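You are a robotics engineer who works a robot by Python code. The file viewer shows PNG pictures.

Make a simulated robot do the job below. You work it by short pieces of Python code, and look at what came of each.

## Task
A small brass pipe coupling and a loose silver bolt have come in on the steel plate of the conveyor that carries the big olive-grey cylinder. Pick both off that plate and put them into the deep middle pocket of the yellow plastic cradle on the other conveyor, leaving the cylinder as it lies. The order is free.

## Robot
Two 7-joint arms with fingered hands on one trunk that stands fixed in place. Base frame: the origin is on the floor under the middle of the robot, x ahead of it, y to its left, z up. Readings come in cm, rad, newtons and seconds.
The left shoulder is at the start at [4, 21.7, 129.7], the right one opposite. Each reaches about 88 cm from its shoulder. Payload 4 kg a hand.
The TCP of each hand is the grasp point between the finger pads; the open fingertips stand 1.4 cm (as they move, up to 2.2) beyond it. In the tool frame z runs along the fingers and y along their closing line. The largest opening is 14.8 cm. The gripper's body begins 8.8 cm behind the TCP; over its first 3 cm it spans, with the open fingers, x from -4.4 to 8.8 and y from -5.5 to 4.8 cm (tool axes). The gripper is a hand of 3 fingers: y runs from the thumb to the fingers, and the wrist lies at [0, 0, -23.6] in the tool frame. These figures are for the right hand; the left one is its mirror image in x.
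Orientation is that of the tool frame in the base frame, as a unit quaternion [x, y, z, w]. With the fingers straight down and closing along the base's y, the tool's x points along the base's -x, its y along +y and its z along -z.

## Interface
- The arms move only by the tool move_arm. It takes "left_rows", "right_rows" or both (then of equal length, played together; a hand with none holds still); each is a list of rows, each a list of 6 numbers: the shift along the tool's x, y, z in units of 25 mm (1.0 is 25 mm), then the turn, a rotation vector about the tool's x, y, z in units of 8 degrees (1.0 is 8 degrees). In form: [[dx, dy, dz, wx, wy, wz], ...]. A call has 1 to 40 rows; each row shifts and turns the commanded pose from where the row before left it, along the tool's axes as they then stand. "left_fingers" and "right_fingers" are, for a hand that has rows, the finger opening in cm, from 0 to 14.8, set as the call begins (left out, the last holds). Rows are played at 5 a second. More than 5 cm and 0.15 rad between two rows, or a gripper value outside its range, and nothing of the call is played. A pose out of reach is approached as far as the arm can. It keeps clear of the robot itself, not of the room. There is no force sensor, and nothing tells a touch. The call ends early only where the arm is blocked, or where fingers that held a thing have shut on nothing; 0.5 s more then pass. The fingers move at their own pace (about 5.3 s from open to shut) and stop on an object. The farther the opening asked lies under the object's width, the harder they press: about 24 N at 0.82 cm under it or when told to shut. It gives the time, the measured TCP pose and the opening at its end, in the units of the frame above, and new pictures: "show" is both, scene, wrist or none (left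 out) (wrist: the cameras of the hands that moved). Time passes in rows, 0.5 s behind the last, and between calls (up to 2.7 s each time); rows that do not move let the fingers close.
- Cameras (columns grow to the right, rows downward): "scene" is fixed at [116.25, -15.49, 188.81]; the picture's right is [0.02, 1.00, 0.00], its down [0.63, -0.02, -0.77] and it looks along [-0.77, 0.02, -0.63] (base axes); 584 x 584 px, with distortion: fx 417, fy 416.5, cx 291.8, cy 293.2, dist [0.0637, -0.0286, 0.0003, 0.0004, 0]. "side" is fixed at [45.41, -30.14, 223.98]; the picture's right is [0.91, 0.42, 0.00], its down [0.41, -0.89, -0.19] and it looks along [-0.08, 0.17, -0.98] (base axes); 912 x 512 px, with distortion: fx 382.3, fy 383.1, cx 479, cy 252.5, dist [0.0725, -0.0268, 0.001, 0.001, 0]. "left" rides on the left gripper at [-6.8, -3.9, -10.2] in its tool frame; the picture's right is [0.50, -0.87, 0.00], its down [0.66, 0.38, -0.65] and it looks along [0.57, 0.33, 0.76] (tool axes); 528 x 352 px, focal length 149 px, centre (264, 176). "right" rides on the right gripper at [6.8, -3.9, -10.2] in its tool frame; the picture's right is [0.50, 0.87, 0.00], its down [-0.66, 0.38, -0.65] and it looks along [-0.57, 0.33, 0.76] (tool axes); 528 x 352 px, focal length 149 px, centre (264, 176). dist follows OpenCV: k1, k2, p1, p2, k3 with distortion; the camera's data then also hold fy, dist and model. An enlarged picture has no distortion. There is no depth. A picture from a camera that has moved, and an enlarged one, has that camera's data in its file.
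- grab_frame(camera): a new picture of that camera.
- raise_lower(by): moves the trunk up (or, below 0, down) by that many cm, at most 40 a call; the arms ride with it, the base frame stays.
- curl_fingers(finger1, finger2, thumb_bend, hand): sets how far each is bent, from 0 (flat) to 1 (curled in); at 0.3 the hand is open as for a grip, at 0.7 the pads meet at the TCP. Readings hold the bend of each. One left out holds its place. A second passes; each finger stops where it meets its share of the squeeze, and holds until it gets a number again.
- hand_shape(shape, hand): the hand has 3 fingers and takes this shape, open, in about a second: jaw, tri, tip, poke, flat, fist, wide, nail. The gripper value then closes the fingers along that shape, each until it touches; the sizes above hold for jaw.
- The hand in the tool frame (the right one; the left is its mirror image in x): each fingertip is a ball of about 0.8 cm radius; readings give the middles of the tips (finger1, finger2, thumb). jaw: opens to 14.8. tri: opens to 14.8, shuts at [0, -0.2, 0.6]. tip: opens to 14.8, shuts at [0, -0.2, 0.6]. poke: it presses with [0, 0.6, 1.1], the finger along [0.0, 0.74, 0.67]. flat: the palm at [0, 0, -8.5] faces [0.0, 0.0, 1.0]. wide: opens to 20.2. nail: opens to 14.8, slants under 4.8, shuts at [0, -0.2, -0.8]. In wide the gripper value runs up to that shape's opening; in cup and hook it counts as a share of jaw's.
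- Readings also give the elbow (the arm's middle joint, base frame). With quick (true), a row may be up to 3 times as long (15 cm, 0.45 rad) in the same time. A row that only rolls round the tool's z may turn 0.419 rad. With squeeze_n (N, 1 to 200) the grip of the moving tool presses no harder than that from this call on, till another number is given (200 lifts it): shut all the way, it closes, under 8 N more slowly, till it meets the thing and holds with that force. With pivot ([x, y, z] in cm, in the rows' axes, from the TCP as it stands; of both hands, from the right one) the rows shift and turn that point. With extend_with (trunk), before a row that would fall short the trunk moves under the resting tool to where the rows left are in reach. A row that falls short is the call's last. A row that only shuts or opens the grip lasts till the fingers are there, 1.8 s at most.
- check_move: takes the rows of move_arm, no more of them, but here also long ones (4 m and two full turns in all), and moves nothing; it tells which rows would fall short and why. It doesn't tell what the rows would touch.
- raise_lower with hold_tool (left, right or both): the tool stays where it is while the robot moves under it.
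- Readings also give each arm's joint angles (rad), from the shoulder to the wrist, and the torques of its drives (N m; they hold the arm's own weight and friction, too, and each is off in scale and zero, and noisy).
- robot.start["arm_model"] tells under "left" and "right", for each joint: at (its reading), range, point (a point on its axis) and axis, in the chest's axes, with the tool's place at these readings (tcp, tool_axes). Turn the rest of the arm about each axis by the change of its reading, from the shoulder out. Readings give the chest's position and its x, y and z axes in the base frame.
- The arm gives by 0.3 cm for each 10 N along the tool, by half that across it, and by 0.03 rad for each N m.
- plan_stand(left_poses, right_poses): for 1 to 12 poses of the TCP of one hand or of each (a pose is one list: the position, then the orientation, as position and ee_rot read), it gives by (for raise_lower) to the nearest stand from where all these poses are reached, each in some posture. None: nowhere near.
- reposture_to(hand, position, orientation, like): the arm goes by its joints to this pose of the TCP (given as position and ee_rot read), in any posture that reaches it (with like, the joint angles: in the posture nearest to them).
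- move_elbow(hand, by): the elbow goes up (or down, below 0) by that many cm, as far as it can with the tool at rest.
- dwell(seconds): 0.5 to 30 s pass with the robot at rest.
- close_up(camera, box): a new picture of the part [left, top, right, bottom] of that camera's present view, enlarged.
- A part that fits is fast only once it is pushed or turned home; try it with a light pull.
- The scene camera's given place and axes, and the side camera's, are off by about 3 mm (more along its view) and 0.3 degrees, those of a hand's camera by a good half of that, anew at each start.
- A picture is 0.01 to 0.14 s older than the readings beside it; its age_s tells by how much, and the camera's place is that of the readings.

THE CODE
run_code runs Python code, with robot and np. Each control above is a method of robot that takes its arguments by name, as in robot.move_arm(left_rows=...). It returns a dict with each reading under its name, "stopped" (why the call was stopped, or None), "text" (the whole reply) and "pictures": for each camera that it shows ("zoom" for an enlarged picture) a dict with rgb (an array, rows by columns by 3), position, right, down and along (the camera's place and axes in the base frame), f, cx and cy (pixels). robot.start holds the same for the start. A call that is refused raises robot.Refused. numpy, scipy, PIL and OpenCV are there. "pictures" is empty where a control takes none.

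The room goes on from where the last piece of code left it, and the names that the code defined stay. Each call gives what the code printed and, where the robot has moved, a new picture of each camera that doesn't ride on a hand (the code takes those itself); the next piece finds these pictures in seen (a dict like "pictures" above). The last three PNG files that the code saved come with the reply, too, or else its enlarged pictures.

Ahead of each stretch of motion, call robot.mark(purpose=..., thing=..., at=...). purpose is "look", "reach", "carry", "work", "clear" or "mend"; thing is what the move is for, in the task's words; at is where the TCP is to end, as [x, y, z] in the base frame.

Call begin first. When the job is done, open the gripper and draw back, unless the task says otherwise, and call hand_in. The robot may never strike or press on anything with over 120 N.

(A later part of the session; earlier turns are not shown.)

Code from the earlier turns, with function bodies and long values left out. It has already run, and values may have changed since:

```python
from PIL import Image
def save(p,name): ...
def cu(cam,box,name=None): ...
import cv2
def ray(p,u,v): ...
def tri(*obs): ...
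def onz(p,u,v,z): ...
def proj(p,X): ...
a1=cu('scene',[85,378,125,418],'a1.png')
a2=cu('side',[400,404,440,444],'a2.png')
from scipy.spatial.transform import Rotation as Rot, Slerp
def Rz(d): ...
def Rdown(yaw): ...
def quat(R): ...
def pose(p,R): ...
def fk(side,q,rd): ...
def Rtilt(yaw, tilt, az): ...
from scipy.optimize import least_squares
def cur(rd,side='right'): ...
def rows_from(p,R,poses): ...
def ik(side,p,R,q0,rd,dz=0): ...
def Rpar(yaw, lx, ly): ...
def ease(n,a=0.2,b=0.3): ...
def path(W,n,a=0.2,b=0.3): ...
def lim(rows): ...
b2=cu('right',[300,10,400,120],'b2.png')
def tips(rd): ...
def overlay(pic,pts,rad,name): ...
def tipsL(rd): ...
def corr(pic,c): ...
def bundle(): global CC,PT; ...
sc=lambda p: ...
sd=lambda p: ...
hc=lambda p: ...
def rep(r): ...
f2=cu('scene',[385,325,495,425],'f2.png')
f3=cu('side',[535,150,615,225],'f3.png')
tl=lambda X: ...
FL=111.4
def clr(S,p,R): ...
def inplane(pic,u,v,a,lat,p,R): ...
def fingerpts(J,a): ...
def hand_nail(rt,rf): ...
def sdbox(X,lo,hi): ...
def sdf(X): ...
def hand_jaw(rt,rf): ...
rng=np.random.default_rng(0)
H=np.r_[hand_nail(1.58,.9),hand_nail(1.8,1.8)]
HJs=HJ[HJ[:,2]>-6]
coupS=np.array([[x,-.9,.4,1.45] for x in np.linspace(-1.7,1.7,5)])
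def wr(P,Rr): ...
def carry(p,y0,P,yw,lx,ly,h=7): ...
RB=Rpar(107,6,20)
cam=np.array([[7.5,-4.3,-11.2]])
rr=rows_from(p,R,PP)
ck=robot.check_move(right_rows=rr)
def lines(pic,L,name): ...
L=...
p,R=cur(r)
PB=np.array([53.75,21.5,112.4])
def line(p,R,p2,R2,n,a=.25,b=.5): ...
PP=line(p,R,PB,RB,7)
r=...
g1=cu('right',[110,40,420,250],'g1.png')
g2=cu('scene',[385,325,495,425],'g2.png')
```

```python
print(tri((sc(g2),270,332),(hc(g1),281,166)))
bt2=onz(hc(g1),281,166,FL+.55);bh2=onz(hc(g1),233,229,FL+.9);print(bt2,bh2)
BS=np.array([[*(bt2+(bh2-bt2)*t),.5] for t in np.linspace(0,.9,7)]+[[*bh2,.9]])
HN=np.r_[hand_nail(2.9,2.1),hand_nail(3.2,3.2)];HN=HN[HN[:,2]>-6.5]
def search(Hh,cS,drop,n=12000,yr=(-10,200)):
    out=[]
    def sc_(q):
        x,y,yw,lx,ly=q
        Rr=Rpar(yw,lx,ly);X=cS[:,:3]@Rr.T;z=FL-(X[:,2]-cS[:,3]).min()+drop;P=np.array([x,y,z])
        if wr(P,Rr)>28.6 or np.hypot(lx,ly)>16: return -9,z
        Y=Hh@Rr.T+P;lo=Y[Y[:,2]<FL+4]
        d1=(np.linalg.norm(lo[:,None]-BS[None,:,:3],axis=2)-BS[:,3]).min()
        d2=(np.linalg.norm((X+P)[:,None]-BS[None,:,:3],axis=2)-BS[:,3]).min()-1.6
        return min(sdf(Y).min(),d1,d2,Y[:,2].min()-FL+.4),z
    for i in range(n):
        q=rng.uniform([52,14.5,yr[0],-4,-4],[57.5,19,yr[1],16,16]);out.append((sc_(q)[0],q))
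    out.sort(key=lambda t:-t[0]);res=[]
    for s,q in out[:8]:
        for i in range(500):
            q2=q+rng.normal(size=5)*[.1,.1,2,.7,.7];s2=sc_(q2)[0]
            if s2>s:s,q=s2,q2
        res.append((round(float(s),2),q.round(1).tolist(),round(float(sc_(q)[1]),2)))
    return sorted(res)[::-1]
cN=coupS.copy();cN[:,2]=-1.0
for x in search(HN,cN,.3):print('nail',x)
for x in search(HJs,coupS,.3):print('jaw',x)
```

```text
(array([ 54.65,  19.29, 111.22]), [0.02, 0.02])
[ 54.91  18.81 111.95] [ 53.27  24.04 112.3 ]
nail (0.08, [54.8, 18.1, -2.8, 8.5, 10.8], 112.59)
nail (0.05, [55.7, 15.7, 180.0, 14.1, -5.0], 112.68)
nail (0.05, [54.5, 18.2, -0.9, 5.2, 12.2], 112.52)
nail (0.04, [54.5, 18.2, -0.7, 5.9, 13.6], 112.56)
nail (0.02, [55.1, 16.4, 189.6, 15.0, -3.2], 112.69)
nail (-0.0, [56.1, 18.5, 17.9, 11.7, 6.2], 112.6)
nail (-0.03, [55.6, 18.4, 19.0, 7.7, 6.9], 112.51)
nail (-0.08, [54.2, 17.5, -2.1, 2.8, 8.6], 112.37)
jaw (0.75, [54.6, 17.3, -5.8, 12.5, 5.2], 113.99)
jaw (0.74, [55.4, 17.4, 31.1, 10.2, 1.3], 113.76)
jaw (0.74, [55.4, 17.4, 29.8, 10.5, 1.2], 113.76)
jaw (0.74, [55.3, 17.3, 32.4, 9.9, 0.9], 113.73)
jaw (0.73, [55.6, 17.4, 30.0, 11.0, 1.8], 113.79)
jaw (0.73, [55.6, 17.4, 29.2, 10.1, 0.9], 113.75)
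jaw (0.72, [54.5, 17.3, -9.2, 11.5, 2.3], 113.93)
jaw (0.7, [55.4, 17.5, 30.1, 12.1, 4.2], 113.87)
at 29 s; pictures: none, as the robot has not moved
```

```python
cs=np.array([onz(sd(a2),u,v,90.8) for u,v in [(331,316),(407,393),(481,149),(556,228)]]);dd=cs[2:].mean(0)-cs[:2].mean(0)
print(cs.mean(0),np.degrees(np.arctan2(dd[1],dd[0])),np.linalg.norm(dd))
CM=np.array([40.78,-66.52,90.8]);yc=72.0;RC=Rdown(yc);GC=CM+.9*RC[:,1];GC[2]=91.15
p,R=cur(r)
PA=path([[*p,107,6,20],[53.6,20.3,117,107,6,20],[53,13,122.5,104,7,18],[51.5,-6,124,97,8,10]],15,.35,.3)
def toC(p): return path([[*p,97,8,10],[47.5,-34,120,86,6,0],[41.5,-60.5,104,73,0,0],[GC[0],GC[1],97.5,yc,0,0],[GC[0],GC[1],95,yc,0,0]],28,.2,.4)
print(min(sdf(H@R2.T+p2).min() for p2,R2 in PA),lim(rows_from(p,R,PA+toC(PA[-1][0]))))
ck=robot.check_move(right_rows=rows_from(p,R,PA[2::2]+toC(PA[-1][0])+[(GC,RC)]));print(ck['text'])
if ck['text'].startswith('every'):
    robot.mark(purpose='clear',thing='silver bolt',at=[51.5,-6,124])
    r=robot.move_arm(right_rows=rows_from(p,R,PA));rep(r)
    assert r['stopped'] is None
    robot.mark(purpose='reach',thing='brass pipe coupling',at=GC.tolist())
    r=robot.hand_shape(shape='jaw',hand='right')
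    p,R=cur(r)
    r=robot.move_arm(right_rows=rows_from(p,R,toC(p)),right_fingers=5.4,squeeze_n=12);rep(r)
    k1=cu('right',[150,70,380,230],'k1.png')
    k2=cu('scene',[65,350,135,420],'k2.png')
    k3=cu('side',[535,150,615,225],'k3.png')
```

```text
[ 40.7525 -66.6325  90.8   ] 71.63404064345144 5.2525470012176
0.9837808156314554 (np.float64(3.73), np.float64(0.036))
every row is in reach
right fingertips at the last pose, as now bent (base frame): [[38.8, -67.5, 91.7], [39.8, -64.5, 91.7], [41.9, -66.8, 91.7]]
time_s 32.5
stopped None
right_position [51.54, -6.09, 123.82]
right_ee_rot [0.746, -0.657, -0.003, -0.115]
right_finger_gap 1.88
right_bend [0.7, 0.7, 0.58]
right_fingertips [[1.53, 0.93, -0.81], [-1.57, 0.84, -0.75], [-0.02, -1.85, -0.76]]
right_joint angles [1.731, 0.426, -1.237, 1.663, -2.225, 2.161, 0.393]
right_joint torques [17.99, -0.65, 6.64, -1.19, -0.21, -0.09, 0.0]
right_elbow [38.03, -34.0, 136.37]
chest position [0.55, 0.21, 129.66]
time_s 40.4
stopped None
right_position [39.59, -66.22, 95.22]
right_ee_rot [-0.588, 0.809, -0.001, -0.003]
right_finger_gap 5.38
right_bend [0.56, 0.56, 0.56]
right_fingertips [[3.05, 1.66, 0.64], [-3.04, 1.76, 0.6], [-0.05, -3.56, 0.59]]
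right_joint angles [1.265, 1.36, -1.55, 1.129, -1.963, 1.539, -0.377]
right_joint torques [9.19, 6.14, 6.3, -0.6, -0.12, -0.08, 0.06]
right_elbow [13.95, -56.89, 126.37]
chest position [0.34, -0.14, 129.57]
{'position': array([ 41.25, -73.86, 105.41]), 'right': array([-0.9786, -0.206 ,  0.0051]), 'down': array([-0.1528,  0.7421,  0.6526]), 'along': array([-0.1382,  0.6378, -0.7577]), 'f': 327.3, 'cx': 261.8, 'cy': 233.2, 'age_s': 0.076} (352, 528, 3)
{'position': array([116.25, -15.49, 188.81]), 'right': array([0.0245, 0.9997, 0.    ]), 'down': array([ 0.6347, -0.0156, -0.7726]), 'along': array([-0.7724,  0.019 , -0.6349]), 'f': 3509.9, 'cx': 1882.8, 'cy': -470.7, 'age_s': 0.102} (584, 584, 3)
{'position': array([ 45.41, -30.14, 223.98]), 'right': array([0.9094, 0.4159, 0.    ]), 'down': array([ 0.4083, -0.893 , -0.1892]), 'along': array([-0.0787,  0.1721, -0.9819]), 'f': 2637.7, 'cx': -200.5, 'cy': 701.6, 'age_s': 0.082} (514, 912, 3)
at 40 s; pictures: scene, side, k1.png, k2.png, k3.png
```

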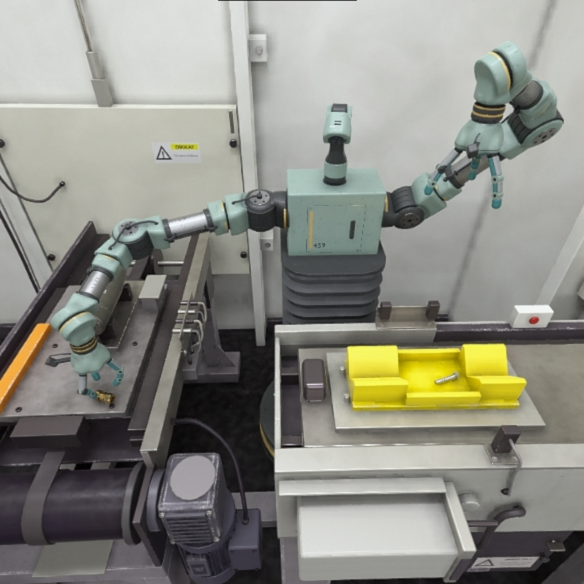

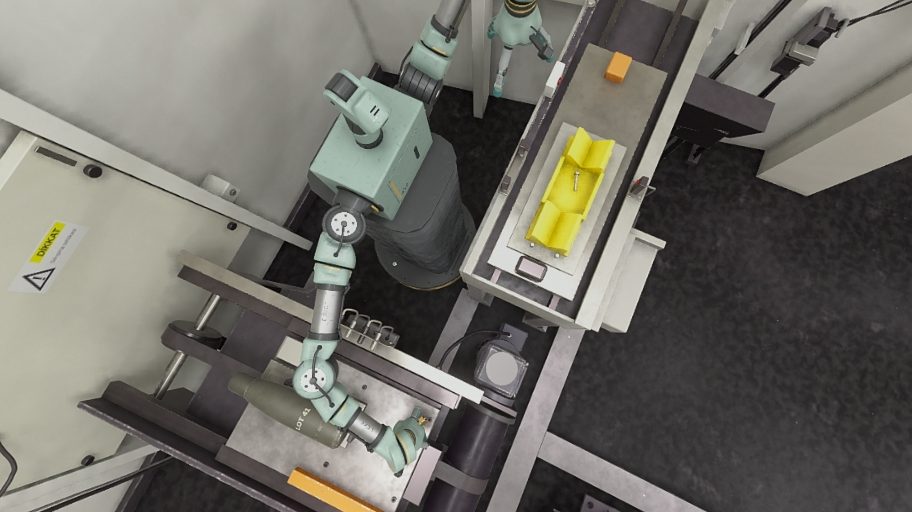

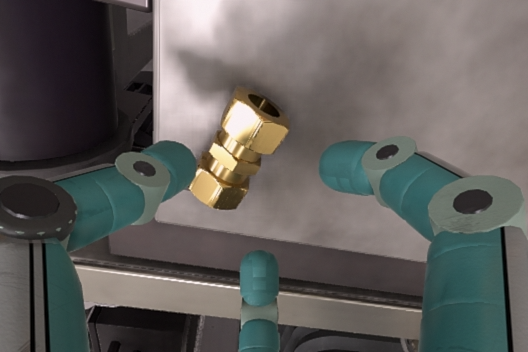

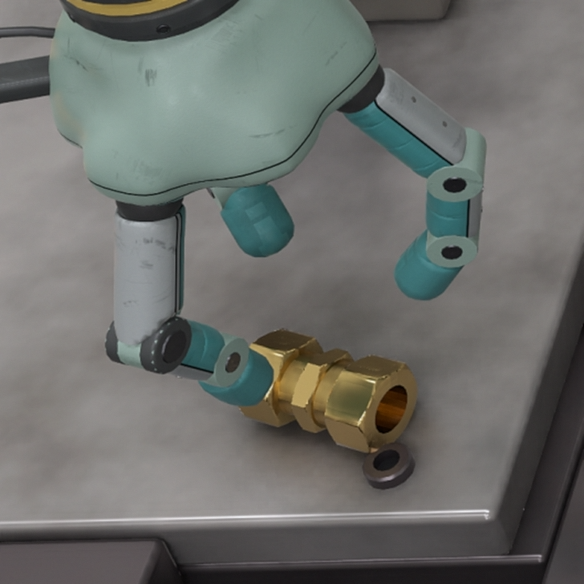

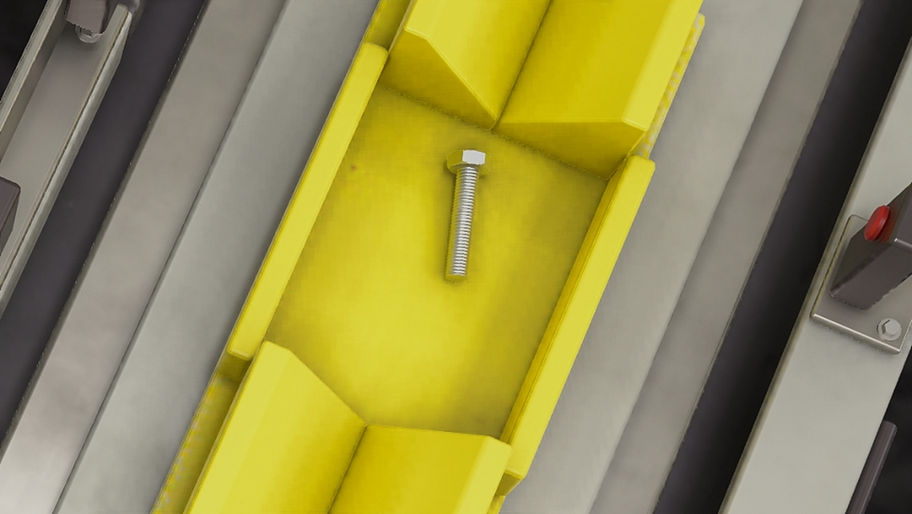

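```python
print(tri((hc(k1),236,155),(hc(b2),259,222),(sc(a1),277,277),(sd(a2),443,271)))
print(onz(hc(k1),264,105,90.8),PT['cend'])
k4=cu('scene',[385,325,495,425],'k4.png')
overlay(sc(k2),tips(r),.8,'o1.png')
p,R=cur(r)
print([inplane(hc(k1),*q,p,R) for q in [(144,168,-90,.9),(30,198,-90,1.2),(387,151,30,.85),(473,200,30,1.0)]])
```

```text
(array([ 40.77, -66.49,  91.03]), [0.08, 0.09, 0.06, 0.09])
[ 39.86 -68.96  90.8 ] [ 41.56664033 -64.0415641   90.87134705]
{'position': array([116.25, -15.49, 188.81]), 'right': array([0.0245, 0.9997, 0.    ]), 'down': array([ 0.6347, -0.0156, -0.7726]), 'along': array([-0.7724,  0.019 , -0.6349]), 'f': 2253.8, 'cx': -499.0, 'cy': -146.1, 'age_s': 0.102} (584, 584, 3)
[(4.38, -1.46), (6.01, -4.55), (5.08, -1.04), (5.99, -4.42)]
at 40 s; pictures: k4.png, o1.png
```

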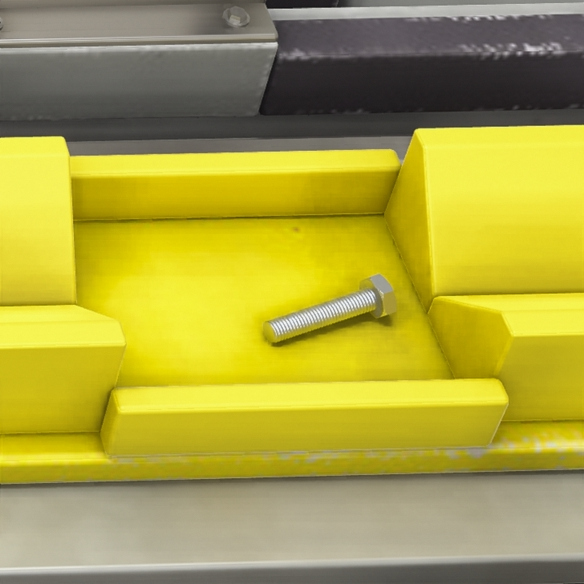

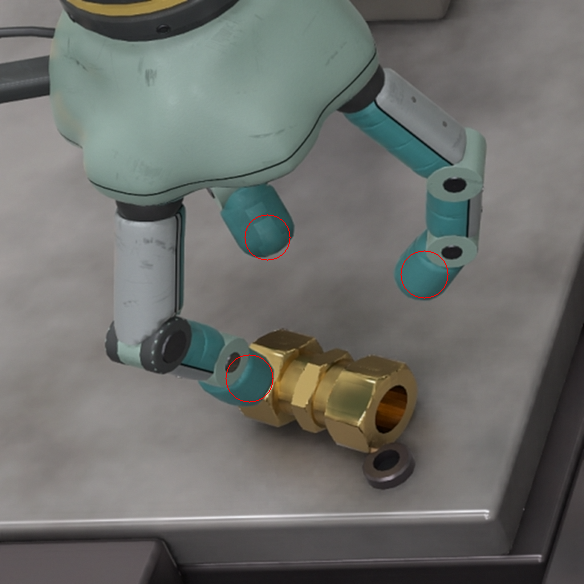

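```python
CM=np.array([40.73,-66.5,90.8]);yc=71.3;RC=Rdown(yc);GC=CM+.85*RC[:,1];GC[2]=91.2
robot.mark(purpose='reach',thing='brass pipe coupling',at=GC.tolist())
r=robot.move_arm(right_rows=rows_from(p,R,line(p,R,GC,RC,6)));rep(r)
m0=cu('right',[180,100,350,220],'m0.png')
assert r['stopped'] is None
r=robot.move_arm(right_rows=[[0]*6]*3,right_fingers=0,squeeze_n=12);rep(r)
m1=cu('right',[180,100,350,220],'m1.png')
m2=cu('scene',[70,360,135,425],'m2.png')
```

```text
time_s 41.9
stopped None
right_position [39.91, -66.2, 91.1]
right_ee_rot [-0.582, 0.813, 0.003, 0.003]
right_finger_gap 5.38
right_bend [0.56, 0.56, 0.56]
right_fingertips [[3.05, 1.66, 0.64], [-3.04, 1.76, 0.6], [-0.05, -3.56, 0.59]]
right_joint angles [1.159, 1.307, -1.539, 1.044, -1.873, 1.421, -0.363]
right_joint torques [9.22, 7.17, 5.75, -1.02, -0.01, -0.1, 0.06]
right_elbow [15.52, -55.96, 124.49]
chest position [0.35, -0.14, 129.57]
{'position': array([ 41.31, -74.01, 101.42]), 'right': array([-0.9814, -0.1917, -0.0026]), 'down': array([-0.1456,  0.7367,  0.6604]), 'along': array([-0.1247,  0.6486, -0.7509]), 'f': 436.4, 'cx': 261.1, 'cy': 222.9, 'age_s': 0.094} (352, 528, 3)
time_s 44.9
stopped None
right_position [39.92, -66.23, 91.05]
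right_ee_rot [-0.582, 0.813, 0.003, 0.003]
right_finger_gap 2.08
right_bend [0.71, 0.71, 0.59]
right_fingertips [[0.59, 0.54, 0.5], [-0.47, 0.27, 0.47], [-0.03, -2.7, 0.64]]
right_joint angles [1.159, 1.307, -1.539, 1.042, -1.873, 1.421, -0.363]
right_joint torques [9.91, 8.12, 5.9, -1.14, -0.08, -0.03, 0.06]
right_elbow [15.52, -55.96, 124.49]
chest position [0.35, -0.16, 129.57]
{'position': array([ 41.32, -74.03, 101.38]), 'right': array([-0.9813, -0.1921, -0.0024]), 'down': array([-0.1458,  0.7369,  0.6601]), 'along': array([-0.1251,  0.6482, -0.7511]), 'f': 436.4, 'cx': 261.1, 'cy': 222.9, 'age_s': 0.09} (352, 528, 3)
{'position': array([116.25, -15.49, 188.81]), 'right': array([0.0245, 0.9997, 0.    ]), 'down': array([ 0.6347, -0.0156, -0.7726]), 'along': array([-0.7724,  0.019 , -0.6349]), 'f': 3780.2, 'cx': 1982.9, 'cy': -596.2, 'age_s': 0.083} (584, 584, 3)
at 45 s; pictures: scene, side, m0.png, m1.png, m2.png
```

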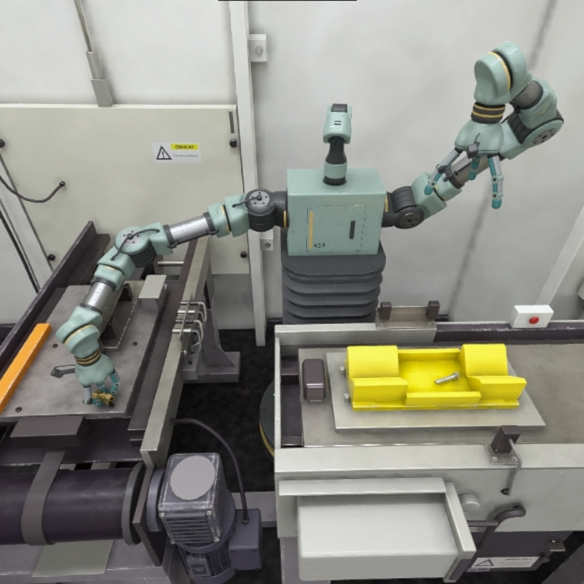

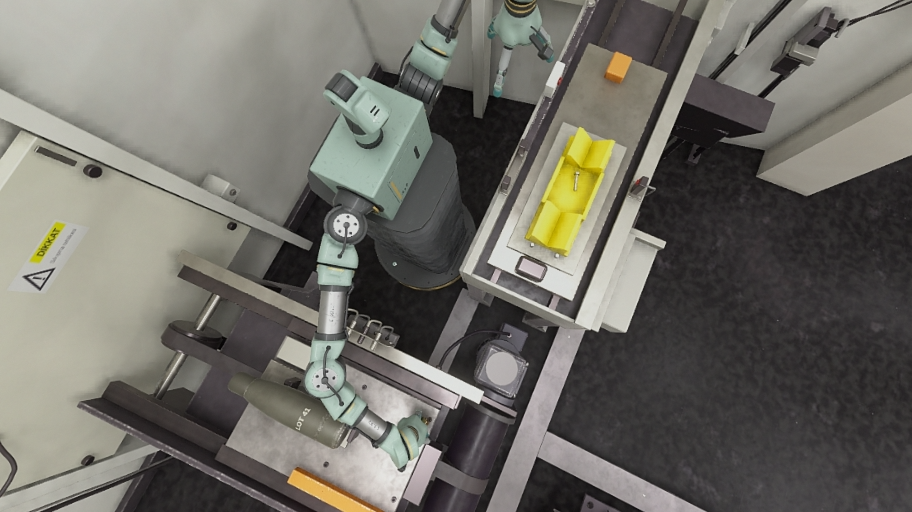

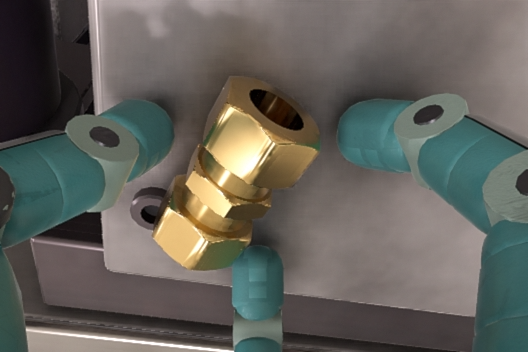

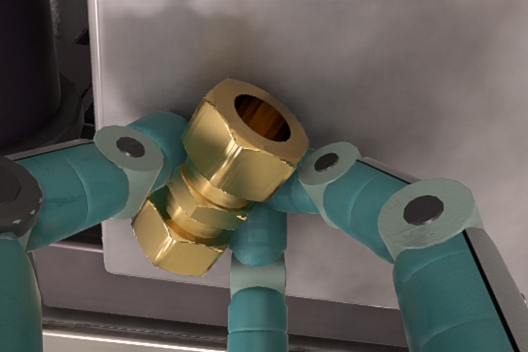

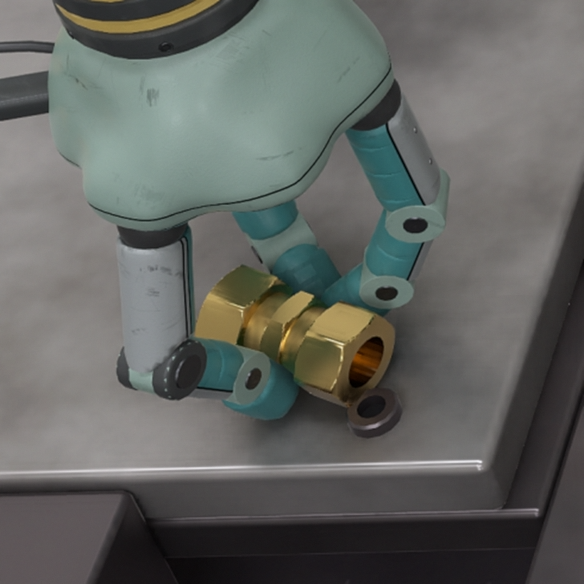

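```python
robot.mark(purpose='carry',thing='brass pipe coupling',at=[55,17.3,113.5])
r=robot.move_arm(right_rows=[[0,0,-.2,0,0,0]]+[[0,0,-.32,0,0,0]]*3);rep(r)
m3=cu('right',[180,100,350,220],'m1.png')
m4=cu('scene',[70,355,135,420],'m2.png')
m5=cu('right',[110,40,420,250],'m3.png')
```

```text
time_s 46.3
stopped None
right_position [39.98, -66.11, 94.18]
right_ee_rot [-0.582, 0.813, 0.003, 0.003]
right_finger_gap 2.08
right_bend [0.71, 0.71, 0.59]
right_fingertips [[0.59, 0.54, 0.5], [-0.47, 0.27, 0.47], [-0.03, -2.7, 0.64]]
right_joint angles [1.229, 1.342, -1.536, 1.096, -1.932, 1.508, -0.37]
right_joint torques [10.3, 6.33, 6.1, -0.73, -0.07, 0.06, 0.02]
right_elbow [14.73, -56.51, 125.89]
chest position [0.35, -0.15, 129.57]
{'position': array([ 41.17, -74.01, 104.31]), 'right': array([-0.981 , -0.194 , -0.0019]), 'down': array([-0.147 ,  0.7368,  0.6599]), 'along': array([-0.1266,  0.6477, -0.7513]), 'f': 436.4, 'cx': 261.1, 'cy': 222.9, 'age_s': 0.089} (352, 528, 3)
{'position': array([116.25, -15.49, 188.81]), 'right': array([0.0245, 0.9997, 0.    ]), 'down': array([ 0.6347, -0.0156, -0.7726]), 'along': array([-0.7724,  0.019 , -0.6349]), 'f': 3780.2, 'cx': 1983.6, 'cy': -552.0, 'age_s': 0.081} (584, 584, 3)
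{'position': array([ 41.17, -74.01, 104.31]), 'right': array([-0.981 , -0.194 , -0.0019]), 'down': array([-0.147 ,  0.7368,  0.6599]), 'along': array([-0.1266,  0.6477, -0.7513]), 'f': 249.3, 'cx': 262.3, 'cy': 228.0, 'age_s': 0.089} (352, 528, 3)
at 46 s; pictures: scene, side, m1.png, m2.png, m3.png
```

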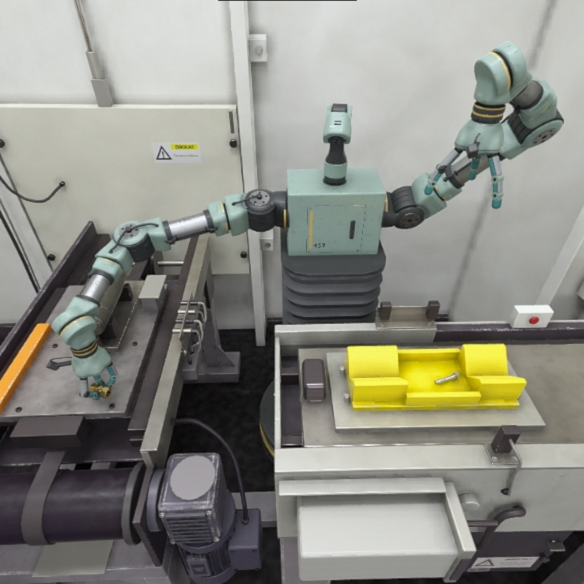

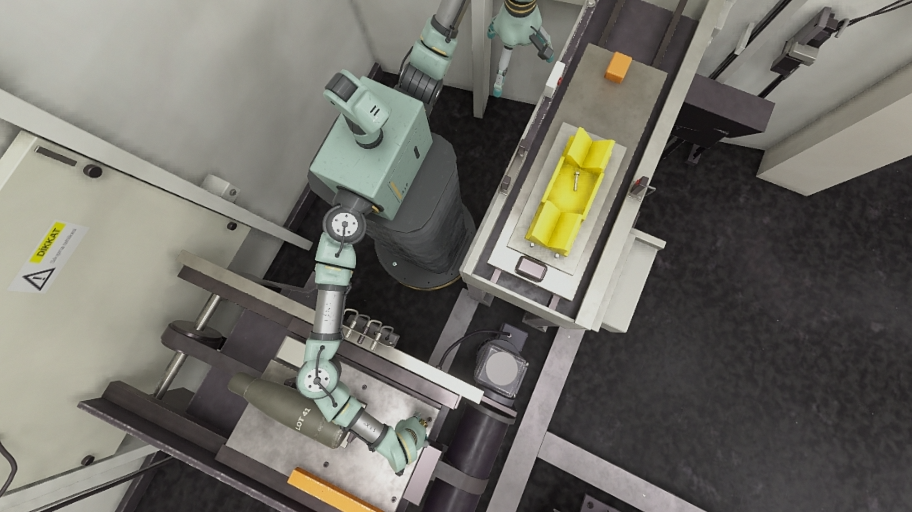

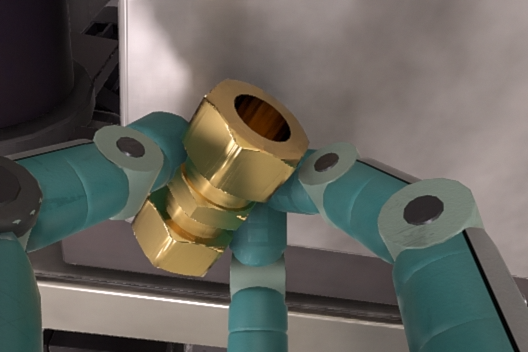

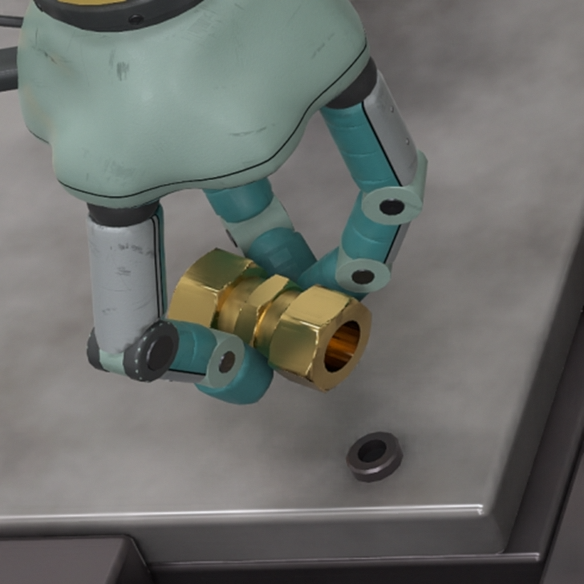

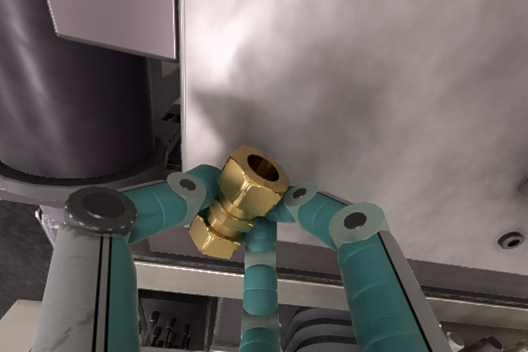

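```python
p,R=cur(r)
tl=lambda X:(R.T@(X-p)).round(2)
X,e=tri((sc(m4),267,317),(hc(m3),212,193));print(tl(X),e)
# end faces: 5.25 apart, centred on X
def fe(t):
    o1,d1=ray(hc(m3),262,118);o2,d2=ray(sc(m4),343,346)
    A=o1+d1*t[0];Bq=o2+d2*t[1];return A,Bq
s=least_squares(lambda t:np.r_[(fe(t)[0]+fe(t)[1])/2-X,np.linalg.norm(fe(t)[0]-fe(t)[1])-5.25],[10,130]);A,Bq=fe(s.x);print(tl(A),tl(Bq),s.fun.round(2))
print([inplane(hc(m5),*q,p,R) for q in [(187,184,-90,.9),(102,206,-90,1.2),(299,193,30,.85),(354,220,30,1.0)]])
bt2=tri((sc(k4),270,332),(sd(k3),456,276));bh2=tri((sc(k4),379,296),(sd(k3),467,160));print(bt2,bh2)
```

```text
[ 0.07 -1.14 -0.27] [0.14, 0.14]
[ 2.78 -0.97 -0.39] [-2.56 -1.32  0.15] [-0.01 -0.03 -0.15  0.13]
[(3.54, -1.12), (5.42, -4.33), (2.88, -1.25), (4.45, -4.19)]
(array([ 55.18,  19.  , 111.87]), [0.02, 0.02]) (array([ 53.56,  24.19, 112.1 ]), [0.02, 0.02])
at 46 s; pictures: none, as the robot has not moved
```

```python
bt2,bh2=bt2[0],bh2[0]
BS=np.array([[*(bt2+(bh2-bt2)*t),.55] for t in np.linspace(0.04,.9,7)]+[[*bh2,.9]])
HJ2=np.array(fingerpts(np.array([[2.7,.64,.8,.4],[3.54,-1.2,.9,.85],[5.42,-4.33,1.15,1.15],[3.8,-9,1.1,1.1]]),-90)+
 fingerpts(np.array([[3.3,.6,.8,.4],[4.15,-1.4,.9,.85],[5.85,-4.5,1.15,1.15],[3.8,-9,1.1,1.1]]),-90)+
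 sum([fingerpts(np.array([[.7,.5,.8,.4],[2.7,-1.0,.9,.85],[4.45,-4.1,1.02,1.02],[3.8,-9,1.1,1.1]]),a)+fingerpts(np.array([[3.3,.6,.8,.4],[4.9,-1.04,.9,.85],[5.87,-4.4,1.02,1.02],[3.8,-9,1.1,1.1]]),a) for a in (30,150)],[]))
HJ2=HJ2[HJ2[:,2]>-6]
cS=np.array([[x+.07,-1.14+.06*x,-.2-.1*x,1.4] for x in np.linspace(-1.7,1.7,5)])
def sc2(q):
    x,y,yw,lx,ly=q;Rr=Rpar(yw,lx,ly);Y=HJ2@Rr.T;X=cS[:,:3]@Rr.T
    z=FL+max(-Y[:,2].min()+.2,-(X[:,2]-1.3).min()+.1);P=np.array([x,y,z]);Y=Y+P;X=X+P
    if wr(P,Rr)>28.6: return -9,z,0,0
    lo=Y[Y[:,2]<FL+4]
    d1=(np.linalg.norm(lo[:,None]-BS[None,:,:3],axis=2)-BS[:,3]).min()
    d2=(np.linalg.norm(X[:,None]-BS[None,:,:3],axis=2)-BS[:,3]).min()-1.6
    c=min(sdf(Y).min(),d1,d2);drop=X[2,2]-1.2-FL
    return c-.6*drop,z,c,drop
out=[]
for i in range(12000):
    q=rng.uniform([52,14.5,-10,-4,-4],[57.5,19,200,13,13]);out.append((sc2(q)[0],q))
out.sort(key=lambda t:-t[0])
for s,q in out[:8]:
    for i in range(600):
        q2=q+rng.normal(size=5)*[.1,.1,2,.7,.7];s2=sc2(q2)[0]
        if s2>s:s,q=s2,q2
    z=sc2(q)[1]
    PP=path(carry(p,71.3,q[:2],*q[2:],h=7.5),38)+[(np.array([*q[:2],z]),Rpar(*q[2:]))]
    print(q.round(1),np.round(sc2(q),2),robot.check_move(right_rows=rows_from(p,R,PP))['text'].split('\n')[0][:130])
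```

```text
[ 53.8  16.8 -11.5   2.4   2.7] [ -0.12 113.2    0.31   0.73] every row is in reach
[55.  17.3 18.8  5.   3.6] [-9.0000e-02  1.1327e+02  4.0000e-01  8.2000e-01] every row is in reach
[54.4 17.5 -9.3 11.5  6.3] [-5.0000e-02  1.1349e+02  5.0000e-01  9.2000e-01] every row is in reach
[54.5 17.1  9.5 -0.8  6.3] [ -0.12 113.36   0.37   0.83] every row is in reach
[54.8 17.4  6.7  7.1 11.1] [-1.000e-01  1.136e+02  5.000e-01  9.900e-01] every row is in reach
[54.3 16.9  6.8 -0.9  7.4] [ -0.14 113.42   0.38   0.87] every row is in reach
[55.7 17.  40.7 10.5  0.1] [-7.0000e-02  1.1358e+02  7.1000e-01  1.3000e+00] every row is in reach
[54.7 17.3 -3.5 11.3 13. ] [ -0.   113.79   0.66   1.1 ] every row is in reach
at 46 s; pictures: scene, side
```

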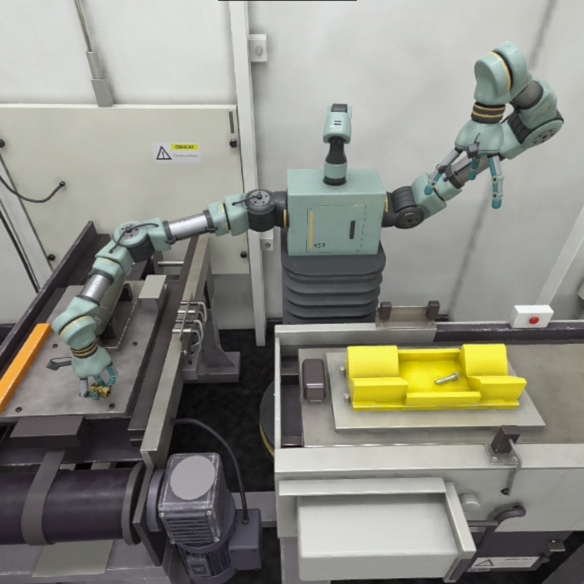

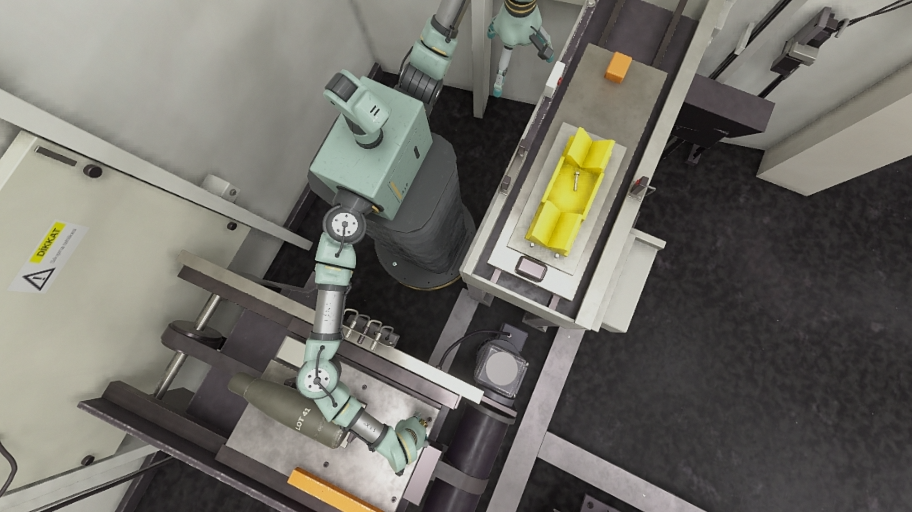

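```python
q=[55.1,17.4,20,6.5,5];z=sc2(q)[1];PC=np.array([q[0],q[1],z]);RP=Rpar(*q[2:])
print(sc2(q),sdf(HJ2@RP.T+PC).min())
Wc=[[*p,71.3,0,0],[41,-62.5,104,71,0,0],[46,-38,119,58,5,1],[51.5,-10,123.5,35,9,7],[53.6,9.5,122.5,21,8,7],[54.6,17,117.5,20,6.5,5]]
PP=path(Wc,40,.18,.3);rr=rows_from(p,R,PP)
print(lim(rr),min(sdf(HJ2@R2.T+p2).min() for p2,R2 in PP))
ck=robot.check_move(right_rows=rows_from(p,R,PP[1:]+[(PC,RP)]));print(ck['text'])
if ck['text'].startswith('every'):
    robot.mark(purpose='carry',thing='brass pipe coupling',at=PC.tolist())
    r=robot.move_arm(right_rows=rr);rep(r)
    g1=cu('right',[110,40,420,250]);lines(hc(g1),L,'o1.png')
    g2=cu('scene',[365,305,495,425],'g2.png')
```

```text
(np.float64(-0.17708884475901732), np.float64(113.34538818765863), np.float64(0.35375575741007104), np.float64(0.8847410036151473)) 0.37171773744925973
(np.float64(3.45), np.float64(0.052)) 1.8528215578684695
every row is in reach
right fingertips at the last pose, as now bent (base frame): [[54.5, 17.6, 112.4], [55.6, 17.8, 112.7], [56.2, 14.7, 112.3]]
time_s 55.7
stopped None
right_position [54.76, 17.08, 117.04]
right_ee_rot [-0.174, 0.982, 0.031, 0.062]
right_finger_gap 2.08
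right_bend [0.71, 0.71, 0.59]
right_fingertips [[0.59, 0.54, 0.5], [-0.47, 0.27, 0.47], [-0.03, -2.7, 0.64]]
right_joint angles [1.693, -0.278, -1.333, 0.874, -2.382, 2.066, 1.67]
right_joint torques [18.49, 1.66, 5.58, 0.21, -0.12, -0.03, 0.04]
right_elbow [37.71, -8.55, 134.48]
chest position [0.63, 0.26, 129.55]
{'position': array([ 48.48,  10.16, 126.12]), 'right': array([-0.7654,  0.6428, -0.033 ]), 'down': array([0.4068, 0.5228, 0.749 ]), 'along': array([ 0.4987,  0.5599, -0.6617]), 'f': 249.3, 'cx': 262.3, 'cy': 228.0, 'age_s': 0.089} (352, 528, 3)
{'position': array([116.25, -15.49, 188.81]), 'right': array([0.0245, 0.9997, 0.    ]), 'down': array([ 0.6347, -0.0156, -0.7726]), 'along': array([-0.7724,  0.019 , -0.6349]), 'f': 1905.2, 'cx': -331.9, 'cy': -33.7, 'age_s': 0.082} (584, 584, 3)
at 56 s; pictures: scene, side, o1.png, g2.png
```

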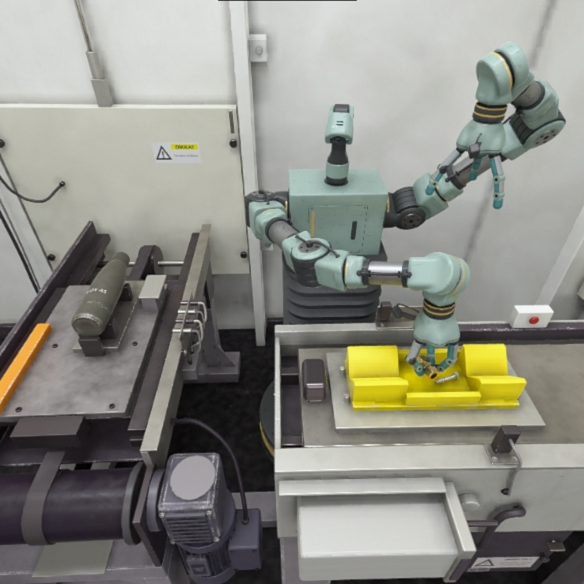

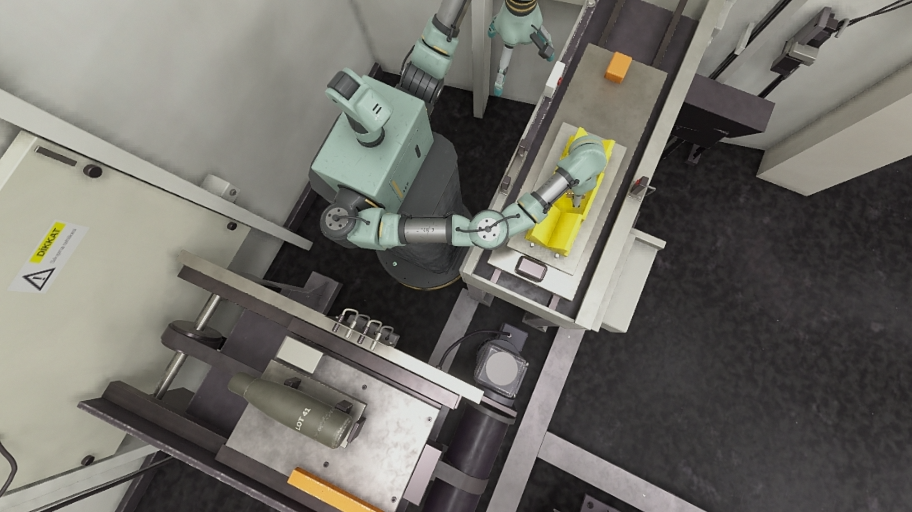

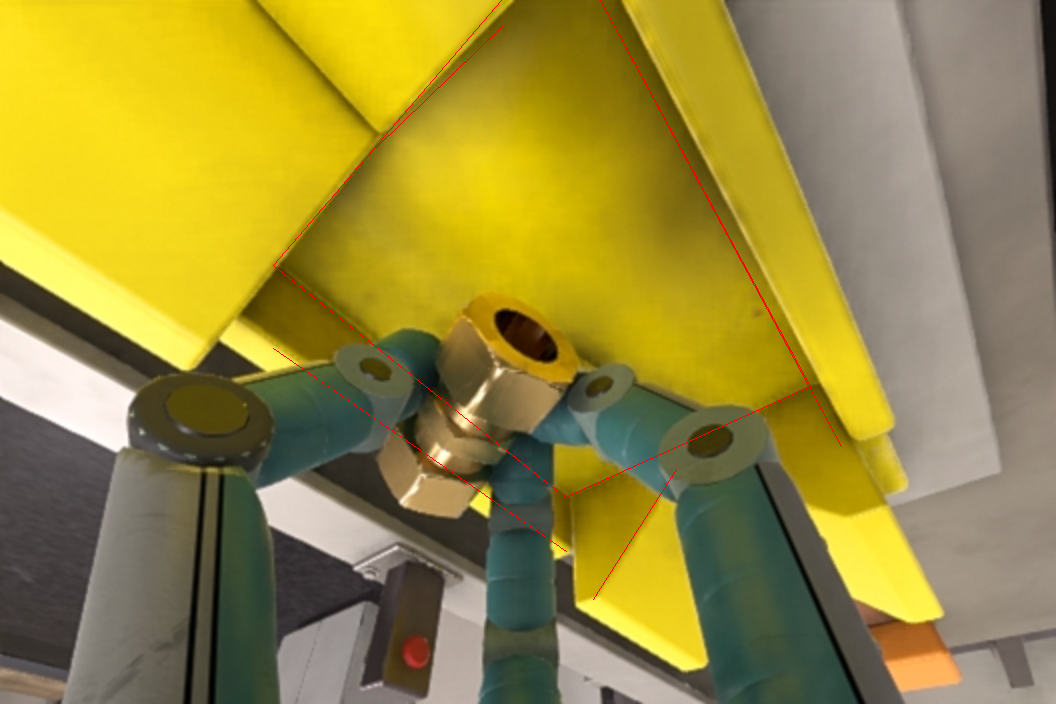

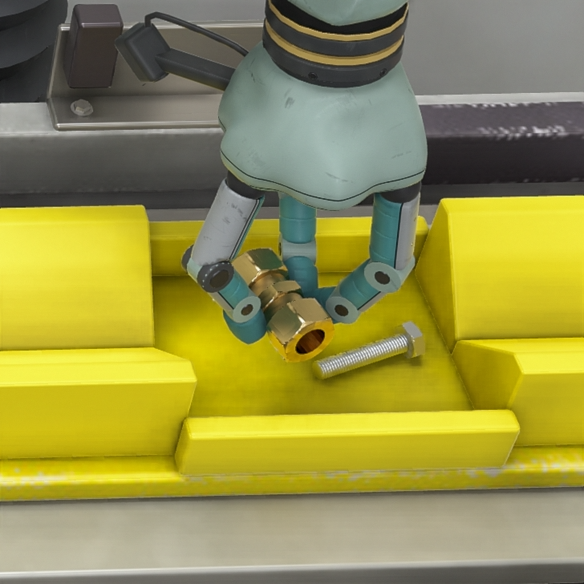

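```python
p,R=cur(r);PC=np.array([55.1,17.35,113.4])
r=robot.move_arm(right_rows=rows_from(p,R,line(p,R,PC,RP,6)));rep(r)
assert r['stopped'] is None
g0=cu('scene',[385,325,495,425],'g0.png')
robot.mark(purpose='clear',thing='brass pipe coupling',at=PC.tolist())
r=robot.move_arm(right_rows=[[0]*6],right_fingers=4.9);rep(r)
g1=cu('right',[110,40,420,250],'g1.png')
g2=cu('scene',[385,325,495,425],'g2.png')
```

```text
time_s 57.2
stopped None
right_position [54.99, 17.29, 113.47]
right_ee_rot [-0.174, 0.982, 0.035, 0.061]
right_finger_gap 2.08
right_bend [0.71, 0.71, 0.59]
right_fingertips [[0.59, 0.54, 0.5], [-0.47, 0.27, 0.47], [-0.03, -2.7, 0.64]]
right_joint angles [1.62, -0.271, -1.344, 0.901, -2.402, 2.007, 1.712]
right_joint torques [18.6, 1.11, 5.5, 0.6, -0.19, -0.2, 0.12]
right_elbow [38.14, -9.13, 132.04]
chest position [0.64, 0.27, 129.55]
{'position': array([116.25, -15.49, 188.81]), 'right': array([0.0245, 0.9997, 0.    ]), 'down': array([ 0.6347, -0.0156, -0.7726]), 'along': array([-0.7724,  0.019 , -0.6349]), 'f': 2253.8, 'cx': -499.0, 'cy': -146.1, 'age_s': 0.083} (584, 584, 3)
time_s 58.3
stopped None
right_position [55.04, 17.31, 113.45]
right_ee_rot [-0.173, 0.982, 0.034, 0.061]
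right_finger_gap 5.03
right_bend [0.56, 0.57, 0.57]
right_fingertips [[2.85, 1.63, 0.53], [-2.8, 1.6, 0.59], [0.05, -3.31, 0.57]]
right_joint angles [1.62, -0.272, -1.346, 0.895, -2.402, 2.005, 1.71]
right_joint torques [18.77, 1.07, 5.21, 0.48, -0.08, -0.06, 0.05]
right_elbow [38.51, -9.06, 132.01]
chest position [0.62, 0.27, 129.55]
{'position': array([ 48.9 ,  10.39, 122.41]), 'right': array([-0.7657,  0.6426, -0.0271]), 'down': array([0.4075, 0.5173, 0.7526]), 'along': array([ 0.4976,  0.5652, -0.658 ]), 'f': 249.3, 'cx': 262.3, 'cy': 228.0, 'age_s': 0.106} (352, 528, 3)
{'position': array([116.25, -15.49, 188.81]), 'right': array([0.0245, 0.9997, 0.    ]), 'down': array([ 0.6347, -0.0156, -0.7726]), 'along': array([-0.7724,  0.019 , -0.6349]), 'f': 2253.8, 'cx': -499.0, 'cy': -146.1, 'age_s': 0.098} (584, 584, 3)
at 58 s; pictures: scene, side, g0.png, g1.png, g2.png
```

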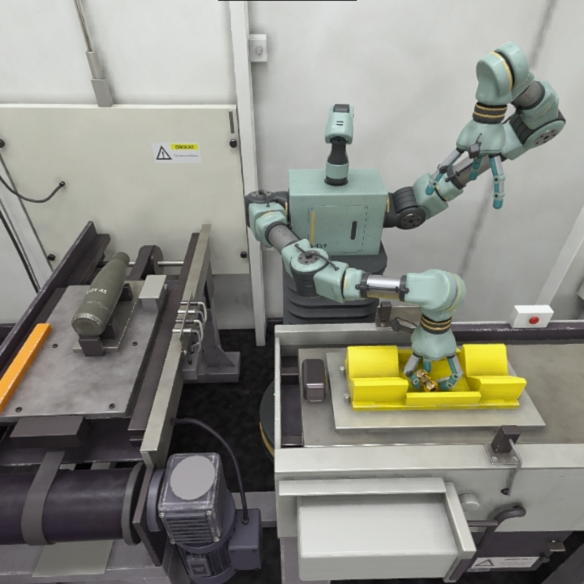

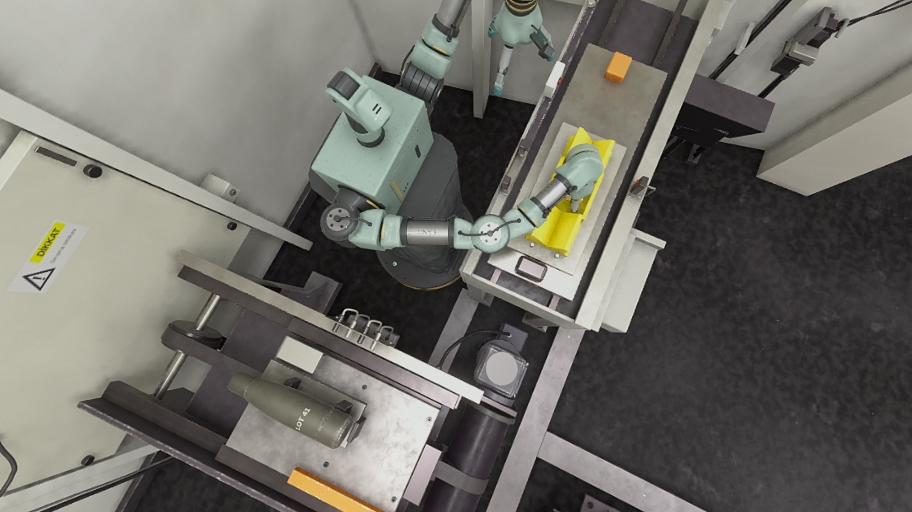

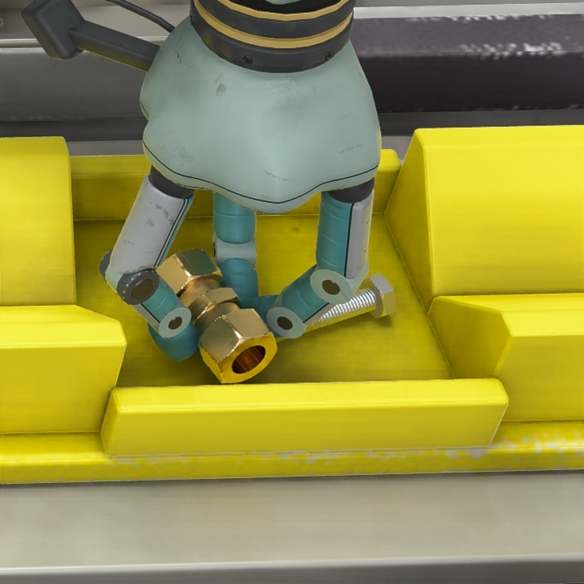

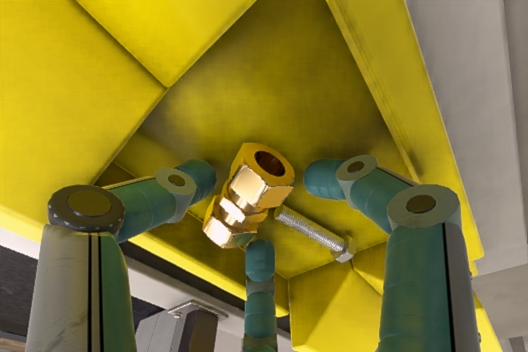

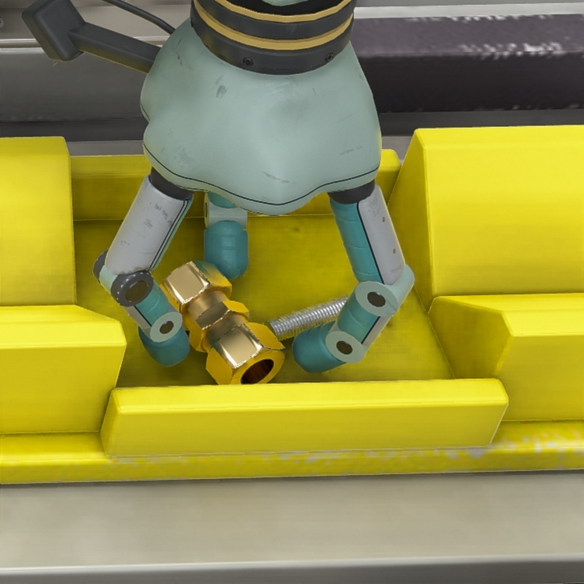

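```python
p,R=cur(r)
U=np.array([53.8,16.6,121.5]);RU=Rpar(20,8,7);E=np.array([47,-4,131]);RE=Rpar(20,8,7)
P1=line(p,R,U,RU,7,.5,.3)
ck=robot.check_move(right_rows=rows_from(p,R,P1+line(U,RU,E,RE,15)));print(ck['text'],[round(float(sdf(HJ2@R2.T+p2).min()),2) for p2,R2 in P1])
assert ck['text'].startswith('every')
robot.mark(purpose='clear',thing='brass pipe coupling',at=E.tolist())
r=robot.move_arm(right_rows=rows_from(p,R,P1));assert r['stopped'] is None
p,R=cur(r)
r=robot.move_arm(right_rows=rows_from(p,R,line(p,R,E,RE,15)),right_fingers=14.8);rep(r)
n1=cu('scene',[385,325,495,425],'n1.png')
n2=cu('side',[535,150,615,225],'n2.png')
n3=cu('side',[240,300,520,510],'n3.png')
```

```text
every row is in reach
right fingertips at the last pose, as now bent (base frame): [[43.7, -3.3, 130.0], [49.0, -1.6, 131.0], [48.1, -7.1, 130.2]] [0.45, 0.7, 1.4, 2.15, 2.87, 3.81, 4.2]
time_s 63.6
stopped None
right_position [47.1, -4.04, 130.91]
right_ee_rot [-0.173, 0.98, 0.051, 0.082]
right_finger_gap 14.71
right_bend [0.3, 0.3, 0.3]
right_fingertips [[7.1, 4.12, 0.62], [-7.04, 4.09, 0.61], [0.01, -8.33, 0.66]]
right_joint angles [1.89, 0.347, -1.204, 1.653, -2.208, 2.346, 1.747]
right_joint torques [16.1, 0.51, 6.47, -1.45, -0.03, -0.11, 0.07]
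right_elbow [37.05, -31.55, 141.61]
chest position [0.58, 0.14, 129.59]
{'position': array([116.25, -15.49, 188.81]), 'right': array([0.0245, 0.9997, 0.    ]), 'down': array([ 0.6347, -0.0156, -0.7726]), 'along': array([-0.7724,  0.019 , -0.6349]), 'f': 2253.8, 'cx': -499.0, 'cy': -146.1, 'age_s': 0.075} (584, 584, 3)
{'position': array([ 45.41, -30.14, 223.98]), 'right': array([0.9094, 0.4159, 0.    ]), 'down': array([ 0.4083, -0.893 , -0.1892]), 'along': array([-0.0787,  0.1721, -0.9819]), 'f': 2637.7, 'cx': -200.5, 'cy': 701.6, 'age_s': 0.088} (514, 912, 3)
{'position': array([ 45.41, -30.14, 223.98]), 'right': array([0.9094, 0.4159, 0.    ]), 'down': array([ 0.4083, -0.893 , -0.1892]), 'along': array([-0.0787,  0.1721, -0.9819]), 'f': 964.9, 'cx': 699.2, 'cy': -116.7, 'age_s': 0.088} (514, 912, 3)
at 64 s; pictures: scene, side, n1.png, n2.png, n3.png
```

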